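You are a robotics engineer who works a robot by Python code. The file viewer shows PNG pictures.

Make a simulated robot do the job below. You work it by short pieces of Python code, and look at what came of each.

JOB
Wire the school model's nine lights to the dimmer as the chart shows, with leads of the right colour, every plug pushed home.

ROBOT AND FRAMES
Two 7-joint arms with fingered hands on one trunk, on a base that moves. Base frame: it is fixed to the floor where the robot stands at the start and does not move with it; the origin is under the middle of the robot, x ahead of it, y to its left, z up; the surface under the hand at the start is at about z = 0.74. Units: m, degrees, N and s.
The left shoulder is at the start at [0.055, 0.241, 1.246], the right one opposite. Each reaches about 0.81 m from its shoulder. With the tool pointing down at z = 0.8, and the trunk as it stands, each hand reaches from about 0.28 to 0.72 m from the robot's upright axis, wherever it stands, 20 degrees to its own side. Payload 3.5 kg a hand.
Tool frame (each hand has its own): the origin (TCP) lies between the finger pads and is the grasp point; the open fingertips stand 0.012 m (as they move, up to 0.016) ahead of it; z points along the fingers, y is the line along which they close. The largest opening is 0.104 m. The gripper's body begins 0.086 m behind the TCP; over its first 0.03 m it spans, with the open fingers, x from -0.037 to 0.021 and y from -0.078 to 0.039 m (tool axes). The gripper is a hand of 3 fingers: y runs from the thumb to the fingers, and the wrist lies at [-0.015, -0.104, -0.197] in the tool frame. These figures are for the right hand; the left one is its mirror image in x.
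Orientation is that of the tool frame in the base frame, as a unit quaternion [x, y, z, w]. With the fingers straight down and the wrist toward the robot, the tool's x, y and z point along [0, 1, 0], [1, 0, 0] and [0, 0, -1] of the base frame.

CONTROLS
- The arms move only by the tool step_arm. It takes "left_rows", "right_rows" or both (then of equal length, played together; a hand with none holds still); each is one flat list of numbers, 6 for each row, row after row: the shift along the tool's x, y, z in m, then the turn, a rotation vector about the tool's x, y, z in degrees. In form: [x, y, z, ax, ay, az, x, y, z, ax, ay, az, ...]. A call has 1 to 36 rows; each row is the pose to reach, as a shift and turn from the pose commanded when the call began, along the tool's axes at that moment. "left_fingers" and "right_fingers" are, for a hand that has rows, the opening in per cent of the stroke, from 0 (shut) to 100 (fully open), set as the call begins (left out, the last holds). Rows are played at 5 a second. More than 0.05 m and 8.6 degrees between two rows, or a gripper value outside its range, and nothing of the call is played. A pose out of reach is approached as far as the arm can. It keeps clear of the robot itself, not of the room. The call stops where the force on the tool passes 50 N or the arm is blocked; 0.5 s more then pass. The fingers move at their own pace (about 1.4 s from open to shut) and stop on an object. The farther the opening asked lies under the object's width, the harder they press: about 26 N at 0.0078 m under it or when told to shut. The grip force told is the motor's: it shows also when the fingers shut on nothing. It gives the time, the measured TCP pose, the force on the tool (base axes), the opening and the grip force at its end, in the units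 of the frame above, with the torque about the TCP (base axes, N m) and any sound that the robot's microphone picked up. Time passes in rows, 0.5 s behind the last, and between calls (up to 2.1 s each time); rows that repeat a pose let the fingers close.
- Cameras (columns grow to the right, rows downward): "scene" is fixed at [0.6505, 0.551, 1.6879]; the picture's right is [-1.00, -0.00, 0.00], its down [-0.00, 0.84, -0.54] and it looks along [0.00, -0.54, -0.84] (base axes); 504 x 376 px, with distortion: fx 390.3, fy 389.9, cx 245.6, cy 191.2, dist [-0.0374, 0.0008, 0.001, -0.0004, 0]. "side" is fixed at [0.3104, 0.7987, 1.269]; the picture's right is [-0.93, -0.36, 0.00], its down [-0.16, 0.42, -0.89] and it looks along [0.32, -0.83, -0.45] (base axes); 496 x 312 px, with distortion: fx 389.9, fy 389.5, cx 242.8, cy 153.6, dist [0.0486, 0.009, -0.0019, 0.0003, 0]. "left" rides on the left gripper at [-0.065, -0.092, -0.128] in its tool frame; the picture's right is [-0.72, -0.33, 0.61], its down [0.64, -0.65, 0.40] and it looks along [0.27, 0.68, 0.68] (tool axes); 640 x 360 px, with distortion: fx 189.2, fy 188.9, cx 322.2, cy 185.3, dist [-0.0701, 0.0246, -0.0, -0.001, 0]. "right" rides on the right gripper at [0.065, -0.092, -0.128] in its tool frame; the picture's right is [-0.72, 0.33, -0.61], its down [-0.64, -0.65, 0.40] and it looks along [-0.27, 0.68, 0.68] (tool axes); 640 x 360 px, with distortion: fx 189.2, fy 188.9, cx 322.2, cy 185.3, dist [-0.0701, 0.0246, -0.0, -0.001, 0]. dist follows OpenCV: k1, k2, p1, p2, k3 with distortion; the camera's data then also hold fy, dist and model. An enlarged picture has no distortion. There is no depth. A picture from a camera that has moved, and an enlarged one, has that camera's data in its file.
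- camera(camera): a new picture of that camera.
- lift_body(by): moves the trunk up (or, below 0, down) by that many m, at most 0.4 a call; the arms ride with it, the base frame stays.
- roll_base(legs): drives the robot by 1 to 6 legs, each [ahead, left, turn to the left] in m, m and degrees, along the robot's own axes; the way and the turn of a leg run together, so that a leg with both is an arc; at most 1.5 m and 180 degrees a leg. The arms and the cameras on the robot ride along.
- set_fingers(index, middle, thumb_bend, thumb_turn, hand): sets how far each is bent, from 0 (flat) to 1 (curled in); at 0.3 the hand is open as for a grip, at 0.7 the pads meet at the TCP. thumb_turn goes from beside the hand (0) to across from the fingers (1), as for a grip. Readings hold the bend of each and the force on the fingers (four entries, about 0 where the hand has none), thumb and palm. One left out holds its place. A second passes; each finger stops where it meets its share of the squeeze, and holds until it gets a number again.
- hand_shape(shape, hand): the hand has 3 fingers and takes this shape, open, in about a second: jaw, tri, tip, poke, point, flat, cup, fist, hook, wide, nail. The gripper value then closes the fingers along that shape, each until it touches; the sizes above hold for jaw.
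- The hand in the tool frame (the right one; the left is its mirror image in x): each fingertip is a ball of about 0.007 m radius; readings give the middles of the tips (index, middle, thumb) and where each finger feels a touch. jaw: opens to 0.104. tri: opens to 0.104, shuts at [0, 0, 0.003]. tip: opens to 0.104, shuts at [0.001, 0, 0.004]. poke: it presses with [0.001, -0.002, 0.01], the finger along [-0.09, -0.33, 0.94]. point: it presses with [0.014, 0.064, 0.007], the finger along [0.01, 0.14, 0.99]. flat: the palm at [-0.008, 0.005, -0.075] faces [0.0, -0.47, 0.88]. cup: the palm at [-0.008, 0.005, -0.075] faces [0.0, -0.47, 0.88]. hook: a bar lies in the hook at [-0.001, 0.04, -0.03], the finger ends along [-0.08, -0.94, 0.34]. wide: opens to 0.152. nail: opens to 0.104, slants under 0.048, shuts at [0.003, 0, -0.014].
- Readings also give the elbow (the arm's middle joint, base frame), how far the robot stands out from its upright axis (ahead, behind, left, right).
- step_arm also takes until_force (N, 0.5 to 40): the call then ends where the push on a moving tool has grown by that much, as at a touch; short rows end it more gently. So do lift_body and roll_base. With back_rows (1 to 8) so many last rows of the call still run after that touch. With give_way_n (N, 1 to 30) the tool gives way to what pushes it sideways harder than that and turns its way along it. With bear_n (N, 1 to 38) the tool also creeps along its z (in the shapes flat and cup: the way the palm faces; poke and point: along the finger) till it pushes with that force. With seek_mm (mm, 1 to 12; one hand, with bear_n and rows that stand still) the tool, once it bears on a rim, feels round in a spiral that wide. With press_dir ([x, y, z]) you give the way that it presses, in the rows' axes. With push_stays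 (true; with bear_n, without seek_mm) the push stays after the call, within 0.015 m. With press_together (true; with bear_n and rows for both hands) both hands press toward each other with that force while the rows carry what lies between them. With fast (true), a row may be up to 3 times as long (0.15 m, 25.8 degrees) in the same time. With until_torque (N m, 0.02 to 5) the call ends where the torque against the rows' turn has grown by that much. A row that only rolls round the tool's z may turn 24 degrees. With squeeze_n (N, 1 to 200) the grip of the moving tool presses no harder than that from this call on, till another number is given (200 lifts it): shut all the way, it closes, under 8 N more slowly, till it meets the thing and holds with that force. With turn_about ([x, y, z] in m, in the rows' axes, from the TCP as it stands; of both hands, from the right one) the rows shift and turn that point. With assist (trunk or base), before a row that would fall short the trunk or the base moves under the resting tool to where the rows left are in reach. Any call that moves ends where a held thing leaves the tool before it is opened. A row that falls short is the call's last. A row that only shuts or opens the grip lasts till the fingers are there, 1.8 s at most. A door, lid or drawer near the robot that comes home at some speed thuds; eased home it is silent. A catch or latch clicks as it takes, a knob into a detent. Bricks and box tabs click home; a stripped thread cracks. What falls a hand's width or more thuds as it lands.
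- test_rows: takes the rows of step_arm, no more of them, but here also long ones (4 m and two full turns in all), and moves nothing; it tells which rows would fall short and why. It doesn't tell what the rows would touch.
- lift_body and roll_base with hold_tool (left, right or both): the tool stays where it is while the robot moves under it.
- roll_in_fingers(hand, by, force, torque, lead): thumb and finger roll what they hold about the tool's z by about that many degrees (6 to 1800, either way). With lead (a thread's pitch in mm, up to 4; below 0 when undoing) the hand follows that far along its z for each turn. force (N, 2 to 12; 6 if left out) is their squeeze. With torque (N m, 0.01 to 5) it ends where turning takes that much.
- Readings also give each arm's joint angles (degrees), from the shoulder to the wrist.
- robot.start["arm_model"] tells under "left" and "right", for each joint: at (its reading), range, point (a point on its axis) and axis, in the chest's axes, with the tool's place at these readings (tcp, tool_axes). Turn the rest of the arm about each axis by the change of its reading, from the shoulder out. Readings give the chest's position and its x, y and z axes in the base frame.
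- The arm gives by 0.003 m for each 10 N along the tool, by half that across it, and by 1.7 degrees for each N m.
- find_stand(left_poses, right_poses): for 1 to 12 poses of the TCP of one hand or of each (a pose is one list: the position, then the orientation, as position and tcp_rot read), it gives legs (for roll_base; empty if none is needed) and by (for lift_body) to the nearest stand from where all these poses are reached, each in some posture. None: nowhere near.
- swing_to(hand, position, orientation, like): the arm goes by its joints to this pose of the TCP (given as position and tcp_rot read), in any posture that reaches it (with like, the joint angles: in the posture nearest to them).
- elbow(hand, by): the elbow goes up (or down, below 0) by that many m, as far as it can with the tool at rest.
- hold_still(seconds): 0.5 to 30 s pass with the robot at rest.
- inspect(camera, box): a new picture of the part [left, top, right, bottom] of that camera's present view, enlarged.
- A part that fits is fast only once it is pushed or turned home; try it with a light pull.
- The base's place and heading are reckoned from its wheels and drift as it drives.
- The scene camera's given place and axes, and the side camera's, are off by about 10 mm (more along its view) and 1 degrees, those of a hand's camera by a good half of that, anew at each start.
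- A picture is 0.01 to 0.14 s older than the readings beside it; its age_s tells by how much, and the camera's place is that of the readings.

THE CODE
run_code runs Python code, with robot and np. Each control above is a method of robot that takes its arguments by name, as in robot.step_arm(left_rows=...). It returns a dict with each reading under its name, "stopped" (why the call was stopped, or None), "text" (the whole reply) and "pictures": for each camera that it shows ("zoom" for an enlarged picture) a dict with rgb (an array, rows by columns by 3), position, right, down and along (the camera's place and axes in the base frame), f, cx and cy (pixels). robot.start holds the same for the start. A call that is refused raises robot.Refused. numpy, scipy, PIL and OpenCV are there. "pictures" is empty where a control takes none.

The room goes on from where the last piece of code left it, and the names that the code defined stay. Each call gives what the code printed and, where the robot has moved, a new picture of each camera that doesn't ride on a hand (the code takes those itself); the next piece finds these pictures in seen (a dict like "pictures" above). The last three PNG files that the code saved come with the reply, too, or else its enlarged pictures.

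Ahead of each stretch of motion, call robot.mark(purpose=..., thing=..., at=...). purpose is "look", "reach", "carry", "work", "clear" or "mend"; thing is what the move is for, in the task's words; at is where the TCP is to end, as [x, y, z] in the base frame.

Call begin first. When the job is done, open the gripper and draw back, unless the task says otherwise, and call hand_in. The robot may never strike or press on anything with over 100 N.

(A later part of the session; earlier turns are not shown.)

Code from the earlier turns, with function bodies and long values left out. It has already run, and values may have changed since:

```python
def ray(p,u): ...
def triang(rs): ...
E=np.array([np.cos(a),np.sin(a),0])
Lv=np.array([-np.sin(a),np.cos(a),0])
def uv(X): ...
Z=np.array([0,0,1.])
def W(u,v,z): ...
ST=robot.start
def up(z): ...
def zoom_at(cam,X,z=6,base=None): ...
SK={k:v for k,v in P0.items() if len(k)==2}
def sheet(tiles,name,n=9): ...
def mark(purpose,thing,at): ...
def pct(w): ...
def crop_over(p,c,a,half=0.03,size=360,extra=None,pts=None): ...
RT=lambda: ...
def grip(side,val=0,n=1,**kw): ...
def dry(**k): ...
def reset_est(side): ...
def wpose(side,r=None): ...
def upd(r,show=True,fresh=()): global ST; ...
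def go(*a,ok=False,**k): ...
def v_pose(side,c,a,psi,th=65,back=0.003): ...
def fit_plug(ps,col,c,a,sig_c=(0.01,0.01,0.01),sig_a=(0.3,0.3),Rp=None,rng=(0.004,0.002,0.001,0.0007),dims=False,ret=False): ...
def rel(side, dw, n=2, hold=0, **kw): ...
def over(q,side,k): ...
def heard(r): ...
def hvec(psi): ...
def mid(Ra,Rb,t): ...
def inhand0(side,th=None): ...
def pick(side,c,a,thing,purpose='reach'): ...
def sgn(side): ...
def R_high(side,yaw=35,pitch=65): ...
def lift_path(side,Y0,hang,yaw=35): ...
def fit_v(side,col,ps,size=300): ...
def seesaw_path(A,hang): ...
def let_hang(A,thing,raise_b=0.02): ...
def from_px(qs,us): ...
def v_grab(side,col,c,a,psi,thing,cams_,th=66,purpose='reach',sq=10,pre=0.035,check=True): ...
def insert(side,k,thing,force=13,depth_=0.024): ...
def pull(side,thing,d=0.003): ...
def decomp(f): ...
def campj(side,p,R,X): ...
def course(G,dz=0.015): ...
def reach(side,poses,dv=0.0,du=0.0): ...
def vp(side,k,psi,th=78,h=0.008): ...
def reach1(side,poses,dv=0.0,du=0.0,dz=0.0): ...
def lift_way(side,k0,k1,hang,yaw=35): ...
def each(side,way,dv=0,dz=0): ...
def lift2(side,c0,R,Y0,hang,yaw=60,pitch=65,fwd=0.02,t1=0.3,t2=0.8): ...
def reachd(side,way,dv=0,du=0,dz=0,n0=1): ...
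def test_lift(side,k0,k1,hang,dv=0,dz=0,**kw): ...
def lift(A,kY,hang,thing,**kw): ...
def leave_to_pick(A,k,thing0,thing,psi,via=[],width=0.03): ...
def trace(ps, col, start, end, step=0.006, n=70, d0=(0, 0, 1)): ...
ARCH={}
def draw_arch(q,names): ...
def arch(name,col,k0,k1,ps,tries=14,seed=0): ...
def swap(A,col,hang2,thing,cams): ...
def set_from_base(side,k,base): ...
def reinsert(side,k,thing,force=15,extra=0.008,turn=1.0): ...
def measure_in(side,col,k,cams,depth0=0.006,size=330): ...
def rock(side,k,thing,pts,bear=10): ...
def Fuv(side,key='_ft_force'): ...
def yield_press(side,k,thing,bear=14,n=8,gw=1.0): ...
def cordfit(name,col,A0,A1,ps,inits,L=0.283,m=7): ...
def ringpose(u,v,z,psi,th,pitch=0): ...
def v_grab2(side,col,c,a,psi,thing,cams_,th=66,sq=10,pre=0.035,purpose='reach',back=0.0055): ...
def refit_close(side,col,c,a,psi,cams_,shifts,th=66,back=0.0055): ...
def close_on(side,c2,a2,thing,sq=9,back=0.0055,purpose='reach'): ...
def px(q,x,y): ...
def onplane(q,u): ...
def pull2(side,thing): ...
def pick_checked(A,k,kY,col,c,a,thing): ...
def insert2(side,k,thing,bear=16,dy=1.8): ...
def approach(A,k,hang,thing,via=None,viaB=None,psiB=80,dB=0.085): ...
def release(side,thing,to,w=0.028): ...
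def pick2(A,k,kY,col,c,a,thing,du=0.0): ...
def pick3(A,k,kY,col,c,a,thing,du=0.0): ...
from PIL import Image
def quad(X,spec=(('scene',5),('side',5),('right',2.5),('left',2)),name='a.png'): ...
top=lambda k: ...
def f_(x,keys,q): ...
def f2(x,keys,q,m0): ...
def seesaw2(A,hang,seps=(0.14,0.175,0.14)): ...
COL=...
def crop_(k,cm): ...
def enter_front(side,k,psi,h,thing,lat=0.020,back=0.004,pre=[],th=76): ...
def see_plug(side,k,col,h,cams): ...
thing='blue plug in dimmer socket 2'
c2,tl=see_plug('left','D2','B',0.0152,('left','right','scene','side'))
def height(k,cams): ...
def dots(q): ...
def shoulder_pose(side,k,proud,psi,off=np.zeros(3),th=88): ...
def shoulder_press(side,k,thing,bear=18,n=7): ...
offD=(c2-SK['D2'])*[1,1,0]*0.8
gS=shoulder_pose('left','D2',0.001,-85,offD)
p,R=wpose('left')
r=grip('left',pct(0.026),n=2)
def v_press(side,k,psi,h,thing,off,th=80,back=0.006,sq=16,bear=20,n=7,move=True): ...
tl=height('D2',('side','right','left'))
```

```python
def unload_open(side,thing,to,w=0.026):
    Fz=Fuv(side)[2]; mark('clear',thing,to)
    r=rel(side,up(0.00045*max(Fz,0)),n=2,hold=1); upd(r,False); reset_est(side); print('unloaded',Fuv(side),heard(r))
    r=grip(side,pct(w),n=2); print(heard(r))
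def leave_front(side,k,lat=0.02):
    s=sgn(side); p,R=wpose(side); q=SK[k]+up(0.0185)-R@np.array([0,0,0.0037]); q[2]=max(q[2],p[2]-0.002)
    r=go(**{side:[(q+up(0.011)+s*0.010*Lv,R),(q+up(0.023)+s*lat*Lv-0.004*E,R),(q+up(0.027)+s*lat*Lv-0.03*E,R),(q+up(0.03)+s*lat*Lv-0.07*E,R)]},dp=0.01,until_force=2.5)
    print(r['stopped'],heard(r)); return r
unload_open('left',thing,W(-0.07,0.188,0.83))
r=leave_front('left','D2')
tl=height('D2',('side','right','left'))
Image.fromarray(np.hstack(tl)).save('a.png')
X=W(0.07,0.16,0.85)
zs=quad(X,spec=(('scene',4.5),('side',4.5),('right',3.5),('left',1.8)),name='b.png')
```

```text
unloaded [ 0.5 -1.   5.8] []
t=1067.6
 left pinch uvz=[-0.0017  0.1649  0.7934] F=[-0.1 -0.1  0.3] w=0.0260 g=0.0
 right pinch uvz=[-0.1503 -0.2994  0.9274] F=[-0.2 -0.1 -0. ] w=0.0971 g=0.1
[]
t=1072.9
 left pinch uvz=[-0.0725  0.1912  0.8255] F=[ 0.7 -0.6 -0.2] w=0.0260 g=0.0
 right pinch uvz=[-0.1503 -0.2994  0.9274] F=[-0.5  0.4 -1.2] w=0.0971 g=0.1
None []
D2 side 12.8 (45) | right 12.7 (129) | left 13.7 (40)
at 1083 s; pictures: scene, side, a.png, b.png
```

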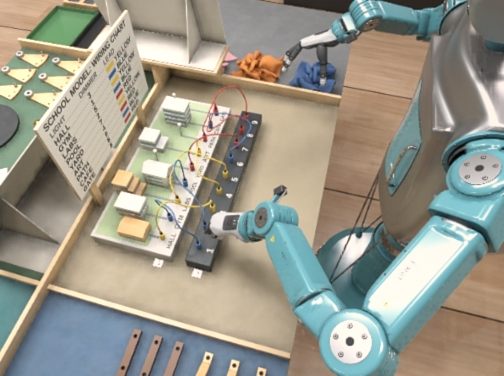

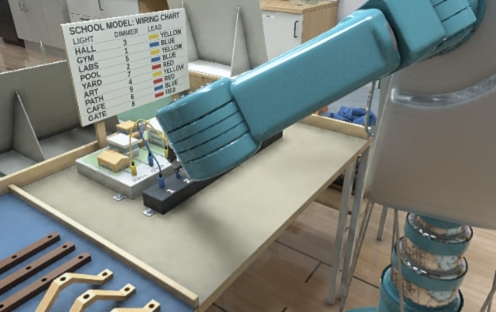

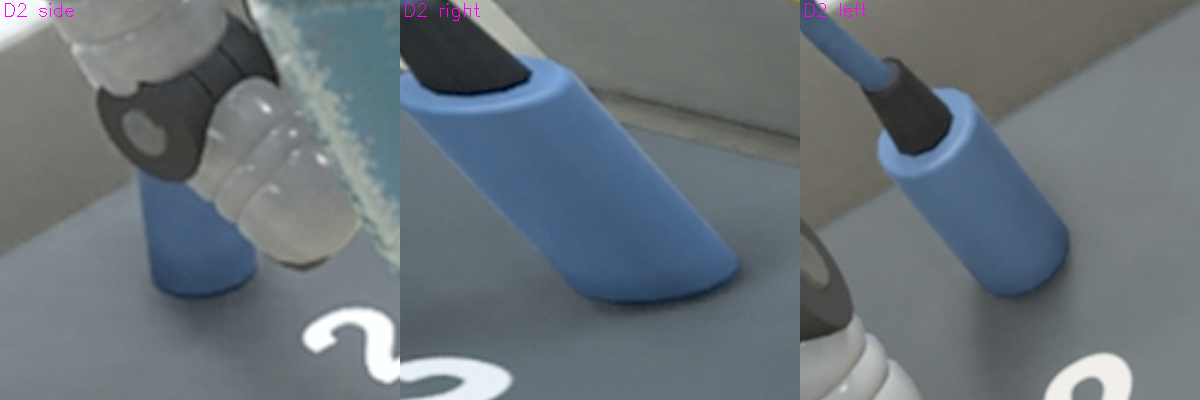

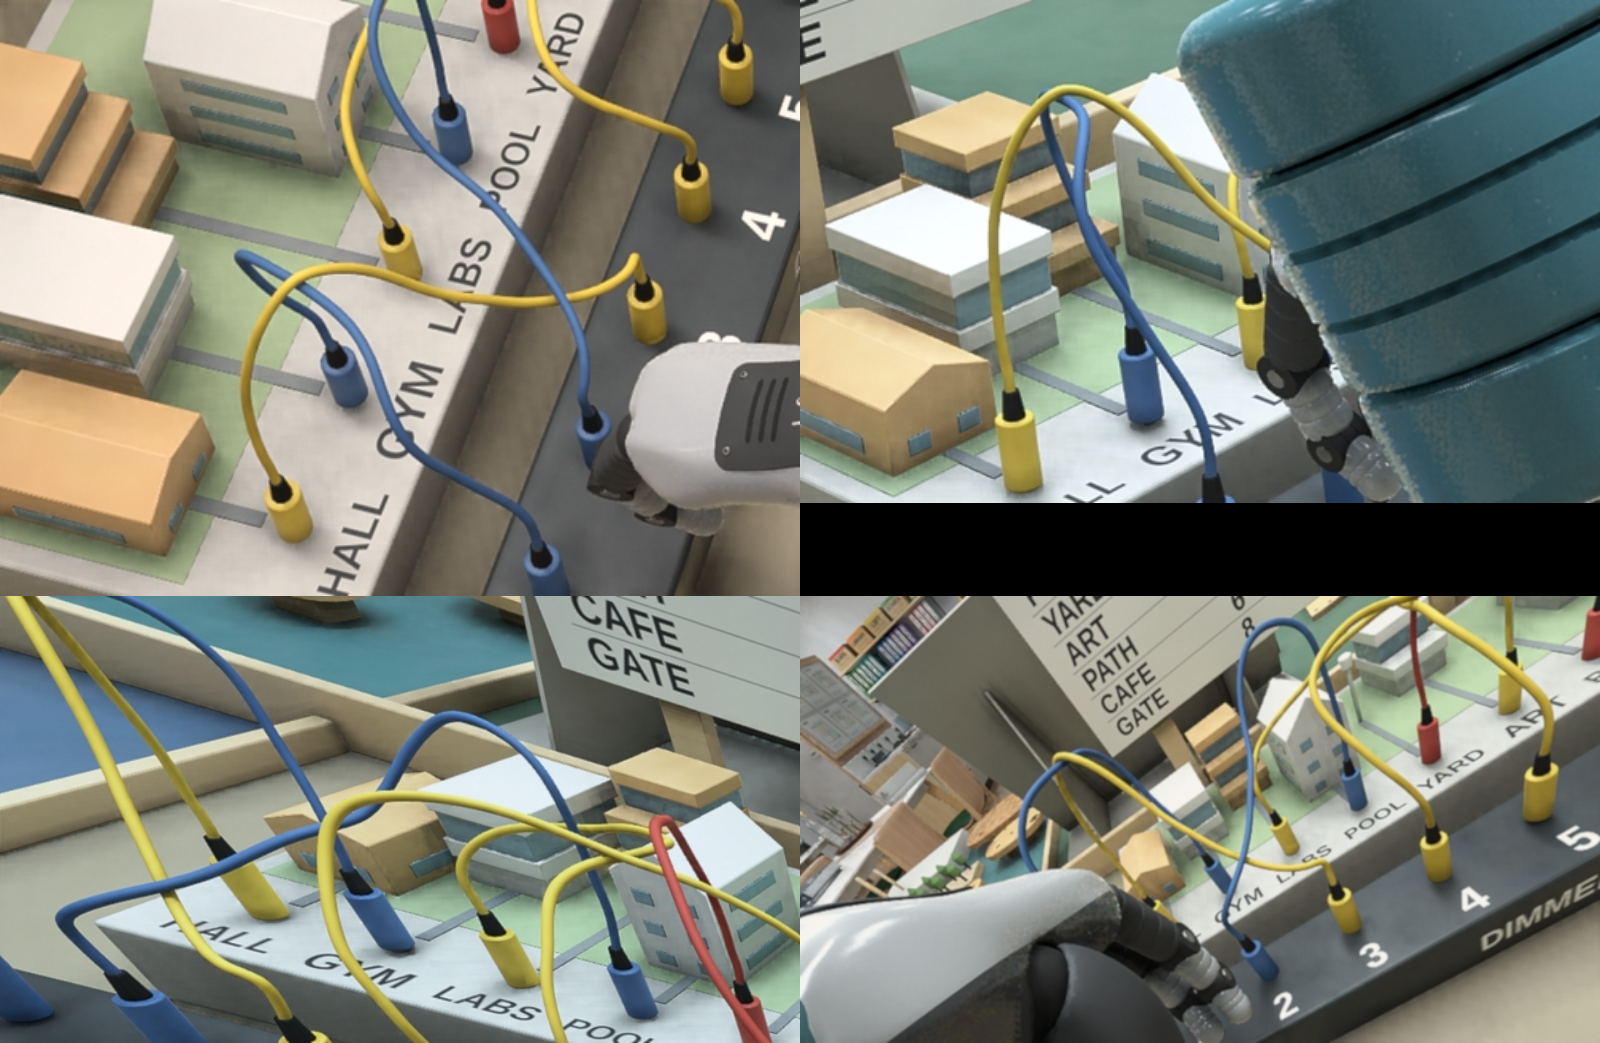

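```python
def tri2(a,b):
    rs=[(zs['scene']['position'],ray(zs['scene'],np.array(a)*504/800)),(zs['side']['position'],ray(zs['side'],(np.array(b)-[800,0])*496/800))]
    Y=triang(rs); return np.round(uv(Y),3),round(float(np.linalg.norm(np.cross(Y-rs[0][0],rs[0][1])))*1e3,1)
print('GYM roof',tri2((175,236),(1050,234)),tri2((130,343),(950,277)))
print('HALL',tri2((213,447),(990,340)) )
gM=v_pose('left',SK['M2']+up(0.0156),-Z,-82,84,0.006); pM,RM=gM; R0=wpose('left')[1]
yM=RM[:,1].copy(); yM[2]=0; pM=pM-yM*0.002
wA=[(W(-0.085,0.18,0.90),mid(R0,RM,0.3)),(W(-0.04,0.155,0.962),mid(R0,RM,0.7)),(W(0.06,0.143,0.958),RM),(pM-0.023*Lv+up(0.105),RM)]
wB=[(pM-0.023*Lv+up(0.06),RM),(pM-0.021*Lv+up(0.022),RM),(pM-0.008*Lv+up(0.007),RM),(pM,RM)]
print(dry(left=wA+wB,dp=0.025,da=6))
# rough capsule model of the hand in the tool frame (open 26 mm), least distance to each cord at the key poses
def caps(side):
    m=-1 if side=='left' else 1; L=[]
    for x in (0.007,-0.011):
        L+=[((m*x,0.02,0.004),(m*x,0.031,-0.012),0.008),((m*x,0.031,-0.012),(m*x*1.3,0.042,-0.036),0.009),((m*x*1.3,0.042,-0.036),(m*x*1.3,0.028,-0.078),0.01)]
    L+=[((0,-0.02,0.003),(0,-0.035,-0.014),0.009),((0,-0.035,-0.014),(0,-0.05,-0.04),0.011),((0,-0.05,-0.04),(0,-0.045,-0.085),0.017)]
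    for x in (0.01,-0.014): L+=[((m*x,0.02,-0.085),(m*x,-0.05,-0.125),0.015)]
    L+=[((-m*0.012,-0.055,-0.135),(-m*0.015,-0.104,-0.197),0.036),((m*0.065,-0.092,-0.128),(m*0.02,-0.07,-0.15),0.016)]
    return L
names=['idx1','idx2','idx3','mid1','mid2','mid3','th1','th2','th3','palm','palm','wrist','cam']
def clear_(side,p,R,cords):
    out={}
    for n in cords:
        Y=(ARCH[n]-p)@R; best=(9,'')
        for (a,b,r),nm in zip(caps(side),names):
            a=np.array(a);b=np.array(b); t=np.clip((Y-a)@(b-a)/((b-a)@(b-a)),0,1); d=np.linalg.norm(Y-a-t[:,None]*(b-a),axis=1).min()-r-0.002
            if d<best[0]: best=(d,nm)
        out[n]='%d %s'%(best[0]*1e3,best[1])
    return out
for p_,R_ in wA[1:]+wB: print(np.round(uv(p_),3),clear_('left',p_,R_,['Ya','Ba','Bc','Yc','Yb']))
```

```text
GYM roof (array([0.168, 0.144, 0.824]), 0.5) (array([0.165, 0.191, 0.826]), 1.0)
HALL (array([0.119, 0.217, 0.824]), 3.5)
18 rows: every row is in reach
[-0.04   0.155  0.962] {'Ya': '86 mid2', 'Ba': '82 mid2', 'Bc': '105 idx1', 'Yc': '157 idx1', 'Yb': '103 idx1'}
[0.06  0.143 0.958] {'Ya': '42 mid1', 'Ba': '44 mid1', 'Bc': '65 idx1', 'Yc': '104 idx1', 'Yb': '79 th1'}
[0.095 0.145 0.91 ] {'Ya': '33 th1', 'Ba': '19 mid1', 'Bc': '37 idx1', 'Yc': '57 idx1', 'Yb': '62 th2'}
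[0.095 0.145 0.865] {'Ya': '19 th3', 'Ba': '8 mid1', 'Bc': '18 th1', 'Yc': '25 idx1', 'Yb': '45 th3'}
[0.095 0.147 0.827] {'Ya': '3 th3', 'Ba': '2 palm', 'Bc': '5 th3', 'Yc': '21 idx1', 'Yb': '46 th3'}
[0.095 0.16  0.812] {'Ya': '-8 th3', 'Ba': '-15 palm', 'Bc': '12 th3', 'Yc': '36 idx1', 'Yb': '47 cam'}
[0.095 0.168 0.805] {'Ya': '-15 th3', 'Ba': '-8 palm', 'Bc': '18 th3', 'Yc': '46 idx1', 'Yb': '44 cam'}
at 1085 s; pictures: scene, side
```

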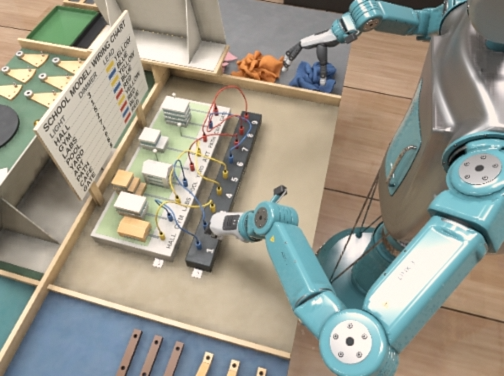

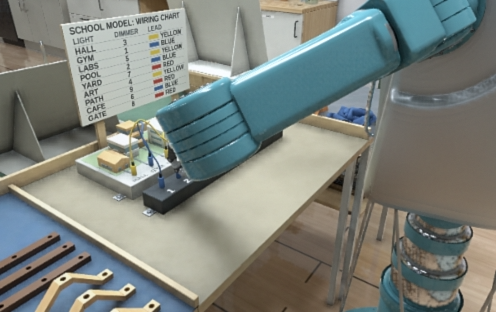

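```python
thing='blue plug in GYM socket'
mark('reach',thing,pM)
go(left=wA,dp=0.025,da=6)
r=go(left=wB,dp=0.01,until_force=2.5); print(r['stopped'],heard(r))
c2,tl=see_plug('left','M2','B',0.0156,('left','right','scene','side'))
sheet(tl,'a.png',4)
zs=quad(W(0.07,0.17,0.86),spec=(('scene',4.5),('side',4.5)),name='b.png')
```

```text
t=1089.5
 left pinch uvz=[0.0962 0.1439 0.9059] F=[-0.4  0.3  0.4] w=0.0260 g=0.1
 right pinch uvz=[-0.1503 -0.2994  0.9274] F=[0.3 0.7 0.9] w=0.0971 g=0.0
t=1095.2
 left pinch uvz=[0.0946 0.1666 0.8008] F=[-0.2 -0.1  0.5] w=0.0260 g=0.1
 right pinch uvz=[-0.1503 -0.2994  0.9274] F=[1.  0.1 0.1] w=0.0971 g=0.0
None []
hand cam: plug - expected (u,v,z) [-0.6  0.   0. ] [63] in tool [1.6 1.9 9.1]
at 1103 s; pictures: scene, side, a.png, b.png
```

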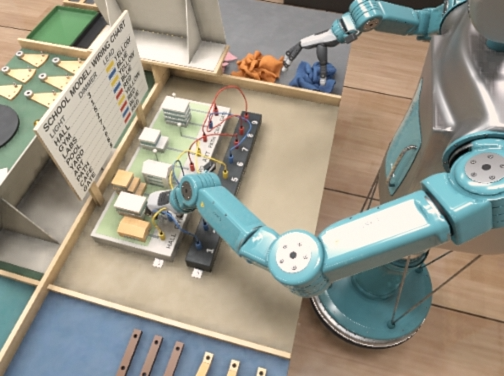

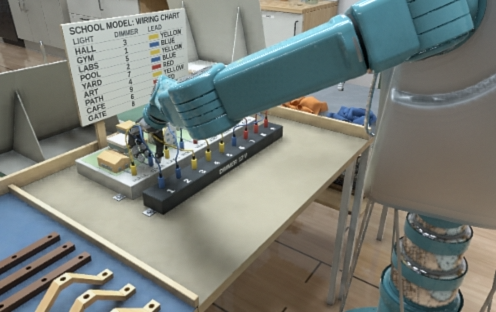

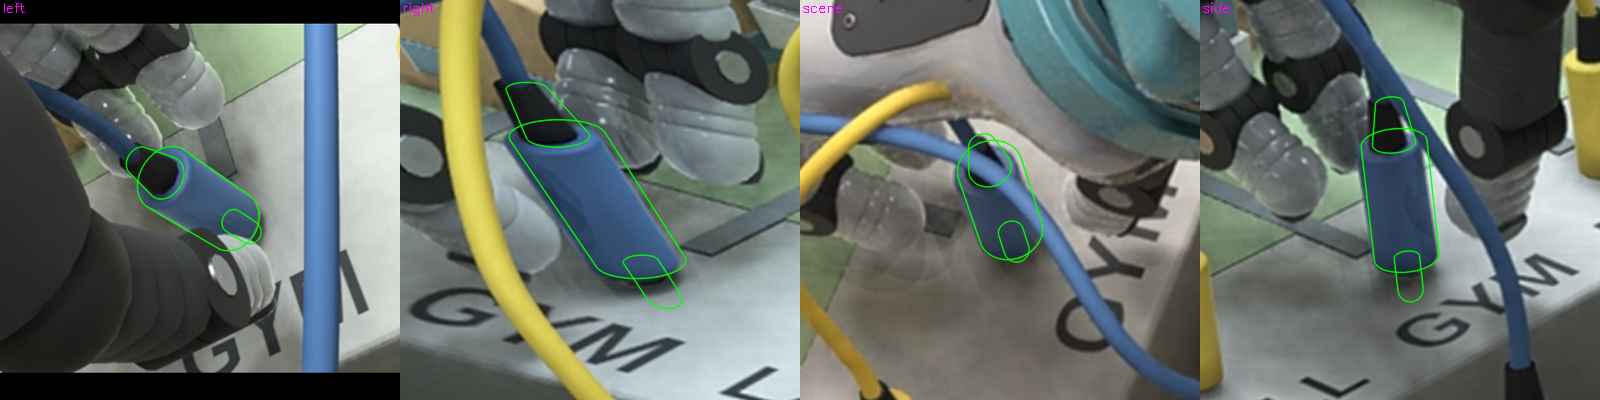

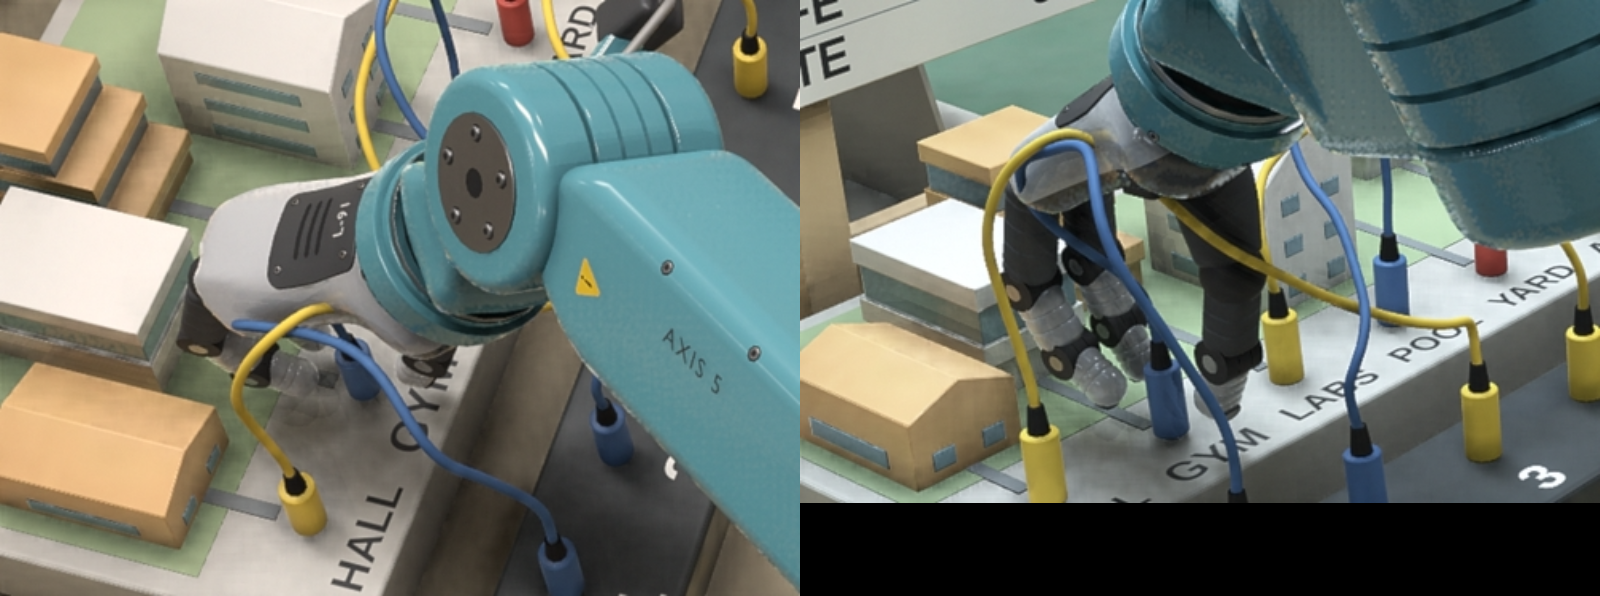

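```python
offM=(c2-SK['M2'])*[1,1,0]*0.8
v_press('left','M2',-82,0.0156,thing,offM,th=84,back=0.006,sq=16,bear=20,n=7,move=False)
tl=height('M2',('side','right','scene'))
Image.fromarray(np.hstack(tl)).save('a.png')
```

```text
shut [[-0.0095, 0.0031, 0.0027], [0.0097, 0.0098, 0.0036], [-0.0009, -0.0078, 0.0022]] [5.4, 10.1, 0.0, 0.1, 12.4, 0.1] 0.0031 [-0.3 -0.8 -0.1]
M2 moved [ 1.2  2.1 -3.3] turned [-0.1 -1.   0.1] F [-1.9  1.1 18.1] [9.1, 17.1, 0.0, 0.0, 18.0, 0.1] [] None t 1107.5
[[-0.0081, -0.0008, 0.0029], [0.0098, 0.011, 0.0045], [-0.0022, -0.0073, 0.0015]] [9.1, 17.1, 0.0, 0.0, 18.0, 0.1] [[-0.0051, 0.003, 0.0042], [0.0061, 0.0075, 0.0047], [-0.0013, -0.0016, 0.003]]
M2 side 14.4 (48) | right 13.9 (36) | scene 14.9 (42)
at 1112 s; pictures: scene, side, a.png
```

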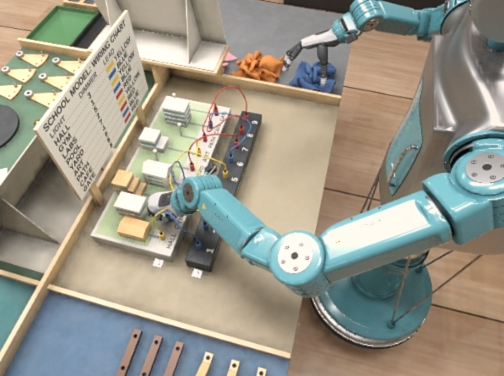

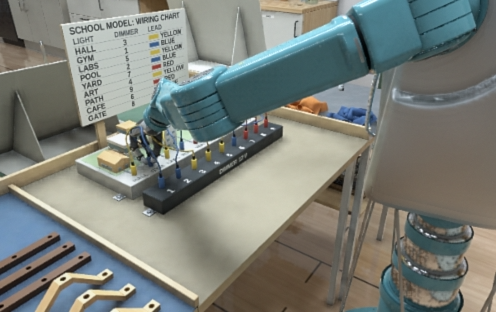

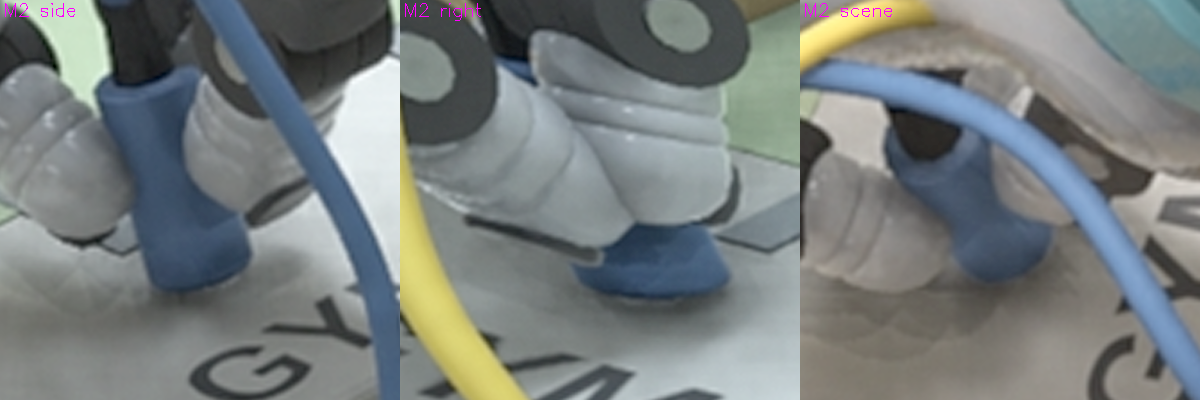

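```python
def lean(k,cams,h=0.0145):
    ps=[zoom_at(cm,[SK[k]+up(h)],6) for cm in cams]; best=None
    for tu,tv in ((0,0),(-0.08,-0.08),(-0.1,0),(0,-0.1),(0.08,0.08)):
        a0=-Z+tu*E+tv*Lv; a0/=np.linalg.norm(a0)
        try: c,a,info=fit_plug(ps,COL[k],SK[k]-a0*h-0.003*(a0+Z),a0,sig_c=(0.0015,0.0015,0.003),sig_a=(0.1,0.1),Rp=RT(),rng=(0.002,0.001,0.0006))
        except Exception as e: continue
        sc=sum(info['n'])*(1.3-info['rms'])
        if best is None or sc>best[0]: best=(sc,c,a,info)
    sc,c,a,info=best
    print(k,'centre',np.round((c-SK[k])@RT()*1e3,1),'top leans (u,v) deg',np.round(-np.degrees(np.arcsin([a@E,a@Lv])),1),info['n'],'%.2f'%info['rms'])
    return c,a,[crop_over(q,c,a,size=400,half=0.025) for q in ps]
c,a,tl=lean('M2',('side','scene','right','left'))
sheet(tl,'a.png',4)
print(Fuv('left'),ST.get('left_ft_torque'))
```

```text
M2 centre [ 3.2  0.5 12.8] top leans (u,v) deg [8.3 3.3] [73, 48, 20, 0] 0.84
[-1.9  1.1 18.1] None
at 1118 s; pictures: a.png
```

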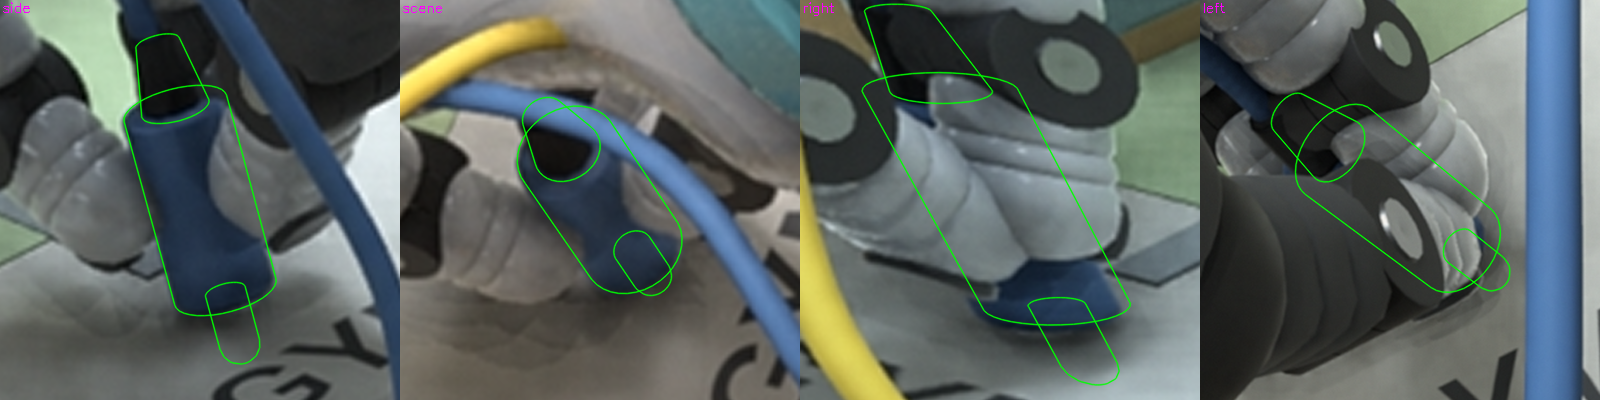

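```python
ok,r=rock('left','M2',thing,[(-3.4*f,-1.1*f) for f in (0.3,0.65,1,1,1,1)],bear=17)
c,a,tl=lean('M2',('side','scene','right','left'),h=0.013)
sheet(tl,'a.png',4)
```

```text
M2 sank 1.3 F [ 1.7  1.8 16.6] [8.8, 17.6, 0.0, 0.0, 15.5, 0.1] [] None
M2 centre [ 2.5  0.4 12.4] top leans (u,v) deg [5.5 3.5] [67, 50, 24, 1] 0.91
at 1125 s; pictures: scene, side, a.png
```

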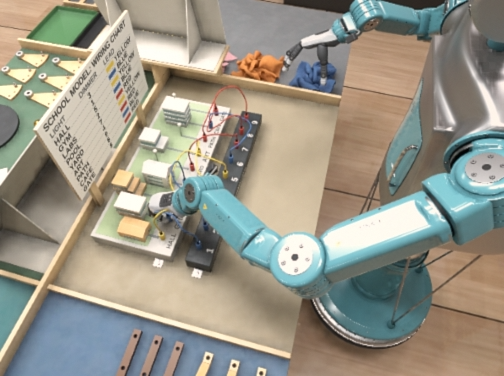

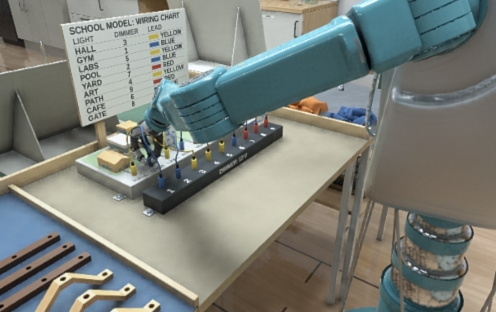

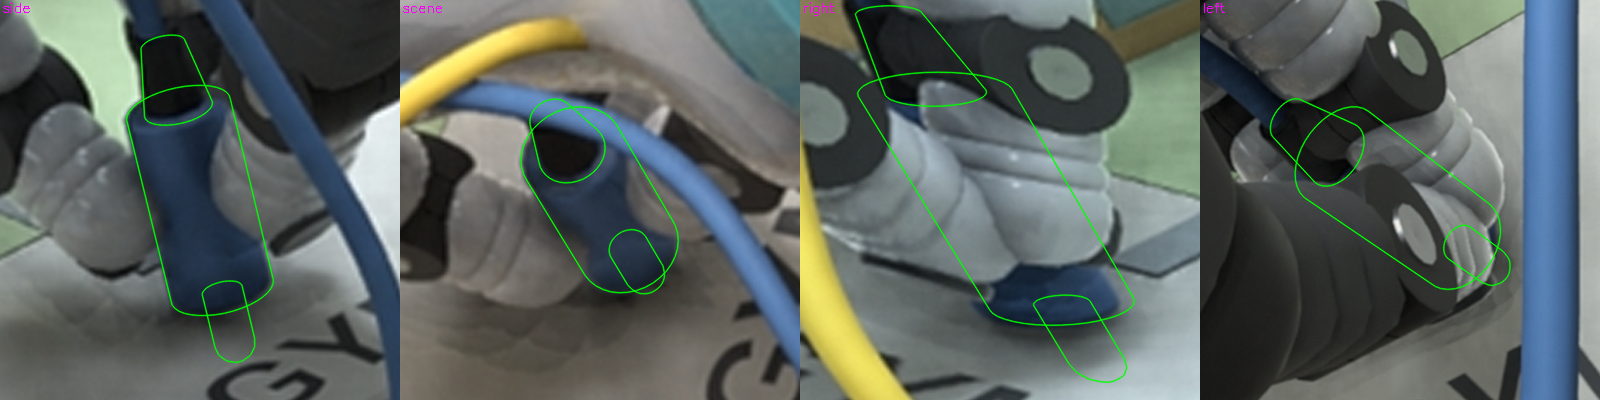

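```python
unload_open('left',thing,wpose('left')[0]+up(0.008),w=0.024)
tl=height('M2',('side','right','scene','left'))
c,a,tl2=lean('M2',('side','scene','right','left'),h=0.013)
Image.fromarray(np.hstack(tl)).save('a.png')
```

```text
unloaded [2.5 1.7 5.7] []
t=1128.4
 left pinch uvz=[0.0924 0.168  0.7955] F=[-0.2 -0.6  0.2] w=0.0238 g=0.1
 right pinch uvz=[-0.1503 -0.2994  0.9274] F=[-0.2 -0.1 -0.2] w=0.0971 g=0.1
[]
M2 side 13.0 (97) | right 13.3 (112) | scene 13.4 (59) | left 14.5 (69)
M2 centre [ 0.5  1.3 13.3] top leans (u,v) deg [2.7 2.9] [96, 69, 120, 75] 0.76
at 1139 s; pictures: scene, side, a.png
```

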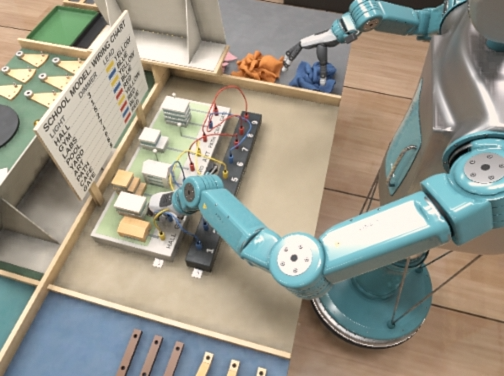

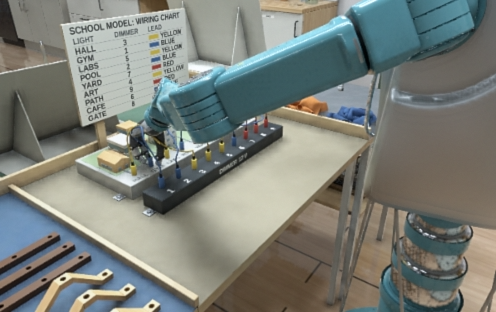

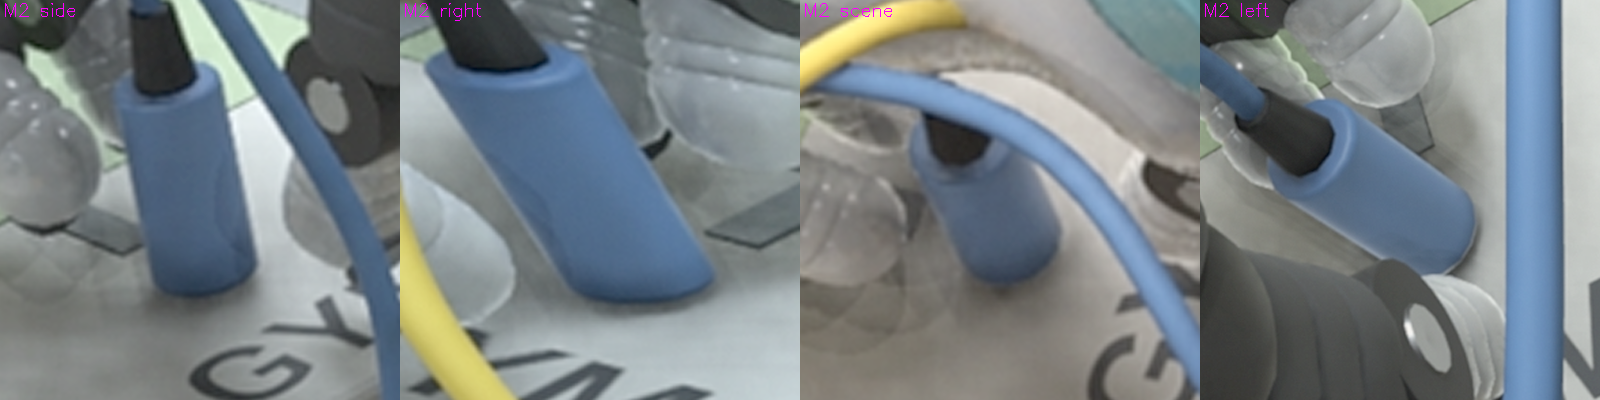

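```python
mark('clear',thing,wA[-1][0])
r=go(left=[(pM-0.009*Lv+up(0.004),RM),(pM-0.023*Lv+up(0.017),RM),(pM-0.026*Lv+up(0.04),RM)],dp=0.009,until_force=2.0); print(r['stopped'],heard(r))
zs=quad(W(0.07,0.17,0.87),spec=(('scene',4.5),('side',4.5),('right',3),('left',1.3)),name='b.png')
```

```text
t=1143.1
 left pinch uvz=[0.0923 0.1394 0.8369] F=[0.4 0.6 0.9] w=0.0238 g=0.1
 right pinch uvz=[-0.1503 -0.2994  0.9274] F=[-0.9 -0.  -0.5] w=0.0971 g=0.0
None []
at 1148 s; pictures: scene, side, b.png
```

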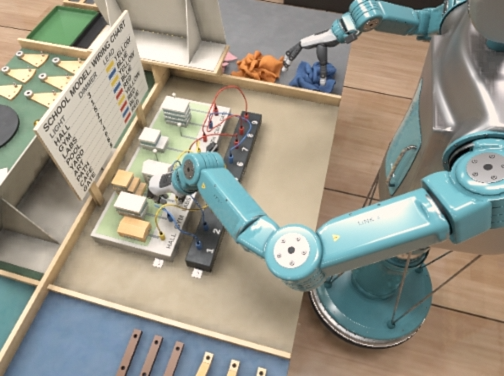

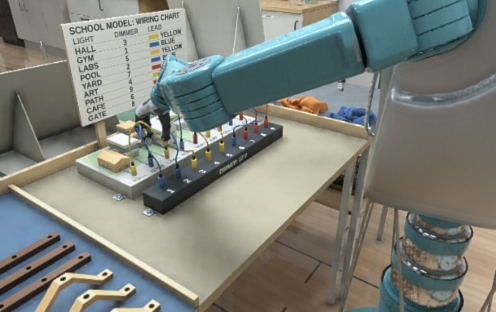

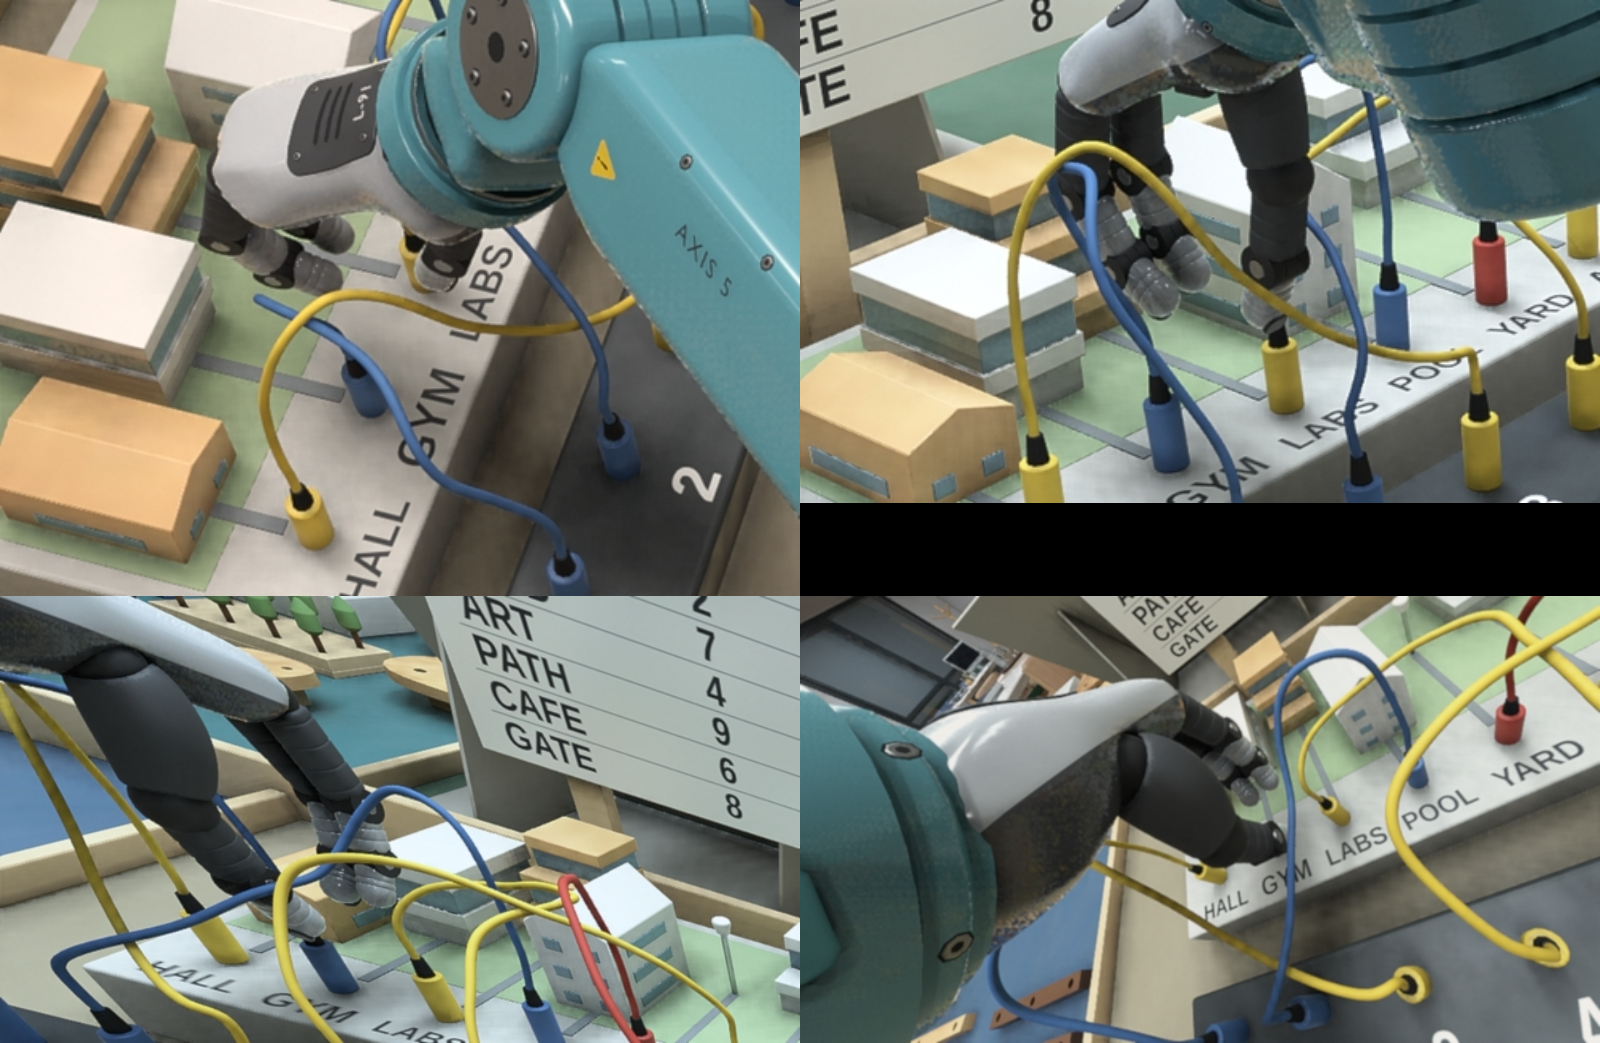

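```python
g5=v_pose('left',SK['D5']+up(0.0147),-Z,-85,80,0.006); p5,R5=g5; y5=R5[:,1].copy(); y5[2]=0; p5=p5-y5*0.002
for lat in (0.02,-0.022):
    w1=[(p5-0.075*E+lat*Lv+up(0.026),R5),(p5-0.03*E+lat*Lv+up(0.024),R5),(p5-0.003*E+lat*0.95*Lv+up(0.019),R5),(p5+lat*0.4*Lv+up(0.008),R5),(p5,R5)]
    print(lat)
    for p_,R_ in w1: print(np.round(uv(p_),3),clear_('left',p_,R_,['Yc','Yb','Ra','Bb']))
wUp=[(pM-0.024*Lv+up(0.10),RM),(pM-0.026*Lv+up(0.15)-0.01*E,RM)]
lat=-0.022
w0=[(W(0.0,0.11,0.965),mid(RM,R5,0.4)),(W(-0.085,0.04,0.92),mid(RM,R5,0.8)),(p5-0.08*E+lat*Lv+up(0.03),R5)]
for p_,R_ in wUp+w0: print(np.round(uv(p_),3),clear_('left',p_,R_,['Ya','Ba','Bc','Yc','Yb','Ra','Bb']))
print(dry(left=wUp+w0+w1[1:],dp=0.025,da=6))
```

```text
0.02
[-0.077  0.02   0.83 ] {'Yc': '33 idx3', 'Yb': '34 mid3', 'Ra': '91 idx3', 'Bb': '77 idx2'}
[-0.032  0.02   0.828] {'Yc': '0 idx3', 'Yb': '14 mid2', 'Ra': '64 idx3', 'Bb': '61 idx1'}
[-0.005  0.019  0.823] {'Yc': '-5 idx3', 'Yb': '18 mid1', 'Ra': '47 idx3', 'Bb': '61 idx1'}
[-0.002  0.008  0.812] {'Yc': '-8 idx3', 'Yb': '24 mid3', 'Ra': '40 palm', 'Bb': '51 idx1'}
[-0.002  0.     0.804] {'Yc': '-3 idx3', 'Yb': '28 mid3', 'Ra': '37 palm', 'Bb': '45 idx1'}
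-0.022
[-0.077 -0.022  0.83 ] {'Yc': '30 mid3', 'Yb': '62 mid3', 'Ra': '57 idx3', 'Bb': '44 idx2'}
[-0.032 -0.022  0.828] {'Yc': '-4 mid2', 'Yb': '52 mid3', 'Ra': '35 idx3', 'Bb': '20 idx1'}
[-0.005 -0.021  0.823] {'Yc': '-3 mid3', 'Yb': '28 mid3', 'Ra': '21 idx3', 'Bb': '23 idx1'}
[-0.002 -0.009  0.812] {'Yc': '-6 mid3', 'Yb': '26 mid3', 'Ra': '28 palm', 'Bb': '35 idx1'}
[-0.002  0.     0.804] {'Yc': '-3 idx3', 'Yb': '28 mid3', 'Ra': '37 palm', 'Bb': '45 idx1'}
[0.095 0.144 0.905] {'Ya': '32 th2', 'Ba': '18 mid1', 'Bc': '34 th1', 'Yc': '53 idx1', 'Yb': '59 th2', 'Ra': '134 th1', 'Bb': '213 th2'}
[0.085 0.142 0.955] {'Ya': '49 mid1', 'Ba': '44 mid1', 'Bc': '59 idx1', 'Yc': '97 idx1', 'Yb': '79 th1', 'Ra': '145 th1', 'Bb': '230 th1'}
[-0.     0.11   0.965] {'Ya': '81 mid1', 'Ba': '92 mid2', 'Bc': '93 idx1', 'Yc': '113 idx1', 'Yb': '69 idx1', 'Ra': '130 idx1', 'Bb': '201 idx1'}
[-0.085  0.04   0.92 ] {'Ya': '121 mid1', 'Ba': '171 mid3', 'Bc': '124 mid2', 'Yc': '89 idx1', 'Yb': '84 mid1', 'Ra': '115 idx3', 'Bb': '129 idx1'}
[-0.082 -0.022  0.834] {'Ya': '116 mid3', 'Ba': '209 mid3', 'Bc': '133 mid3', 'Yc': '36 mid3', 'Yb': '66 mid3', 'Ra': '60 idx3', 'Bb': '48 idx2'}
22 rows: every row is in reach
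at 1150 s; pictures: scene, side
```

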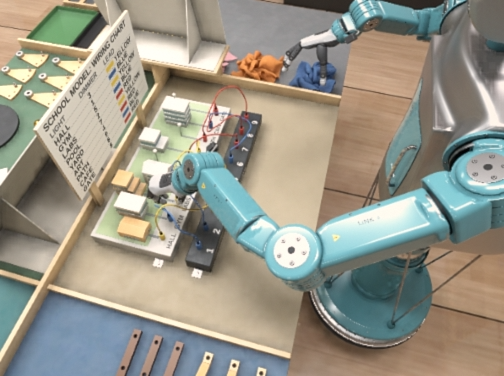

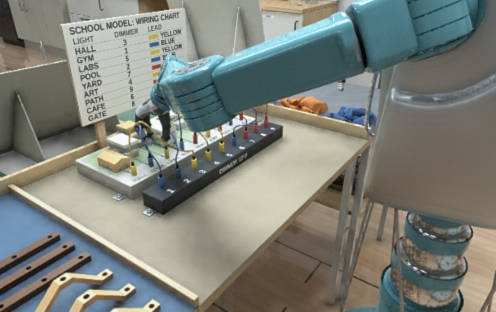

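```python
g5=v_pose('left',SK['D5']+up(0.0147),-Z,-88,84,0.005); p5,R5=g5; y5=R5[:,1].copy(); y5[2]=0; p5=p5-y5*0.002
lat=-0.027
w1=[(p5-0.03*E+lat*Lv+up(0.025),R5),(p5-0.003*E+lat*0.95*Lv+up(0.020),R5),(p5+lat*0.4*Lv+up(0.008),R5),(p5,R5)]
w0=[(W(0.0,0.11,0.965),mid(RM,R5,0.4)),(W(-0.085,0.035,0.92),mid(RM,R5,0.8)),(p5-0.075*E+lat*Lv+up(0.03),R5)]
for p_,R_ in w1: print(np.round(uv(p_),3),clear_('left',p_,R_,['Yc','Yb','Ra','Bb']))
t=dry(left=wUp+w0+w1,dp=0.025,da=6); print(t); assert 'every row' in t
r=go(left=wUp[:1],dp=0.012,until_force=2.0,show=False); assert r['stopped'] is None,r['stopped']
thing='yellow plug in dimmer socket 5'
mark('reach',thing,p5)
go(left=wUp[1:]+w0,dp=0.025,da=6,lf=pct(0.026))
r=go(left=w1,dp=0.01,until_force=2.5); print(r['stopped'],heard(r))
c2,tl=see_plug('left','D5','Y',0.0147,('left','right','scene','side'))
sheet(tl,'a.png',4)
zs=quad(W(0.02,0.0,0.84),spec=(('scene',4.5),('right',2.5)),name='b.png')
```

```text
[-0.032 -0.027  0.828] {'Yc': '4 mid2', 'Yb': '51 mid3', 'Ra': '26 idx3', 'Bb': '15 idx1'}
[-0.005 -0.026  0.823] {'Yc': '7 mid3', 'Yb': '27 mid3', 'Ra': '13 idx3', 'Bb': '18 idx1'}
[-0.002 -0.011  0.811] {'Yc': '-7 mid3', 'Yb': '26 mid3', 'Ra': '22 palm', 'Bb': '33 idx1'}
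[-0.002  0.     0.803] {'Yc': '-3 mid3', 'Yb': '27 mid3', 'Ra': '32 palm', 'Bb': '44 idx1'}
22 rows: every row is in reach
t=1160.3
 left pinch uvz=[-0.0781 -0.027   0.8291] F=[ 0.1 -0.4  0. ] w=0.0253 g=0.1
 right pinch uvz=[-0.1503 -0.2994  0.9274] F=[0.6 0.8 0.6] w=0.0971 g=0.0
t=1165.7
 left pinch uvz=[-0.0016 -0.0006  0.7993] F=[ 0.2 -0.4  0.1] w=0.0253 g=0.0
 right pinch uvz=[-0.1503 -0.2994  0.9274] F=[0.2 0.1 0. ] w=0.0971 g=0.2
None []
hand cam: plug - expected (u,v,z) [-1.9  1.4  0. ] [53] in tool [ 2.5 -0.2  8.4]
at 1174 s; pictures: scene, side, a.png, b.png
```

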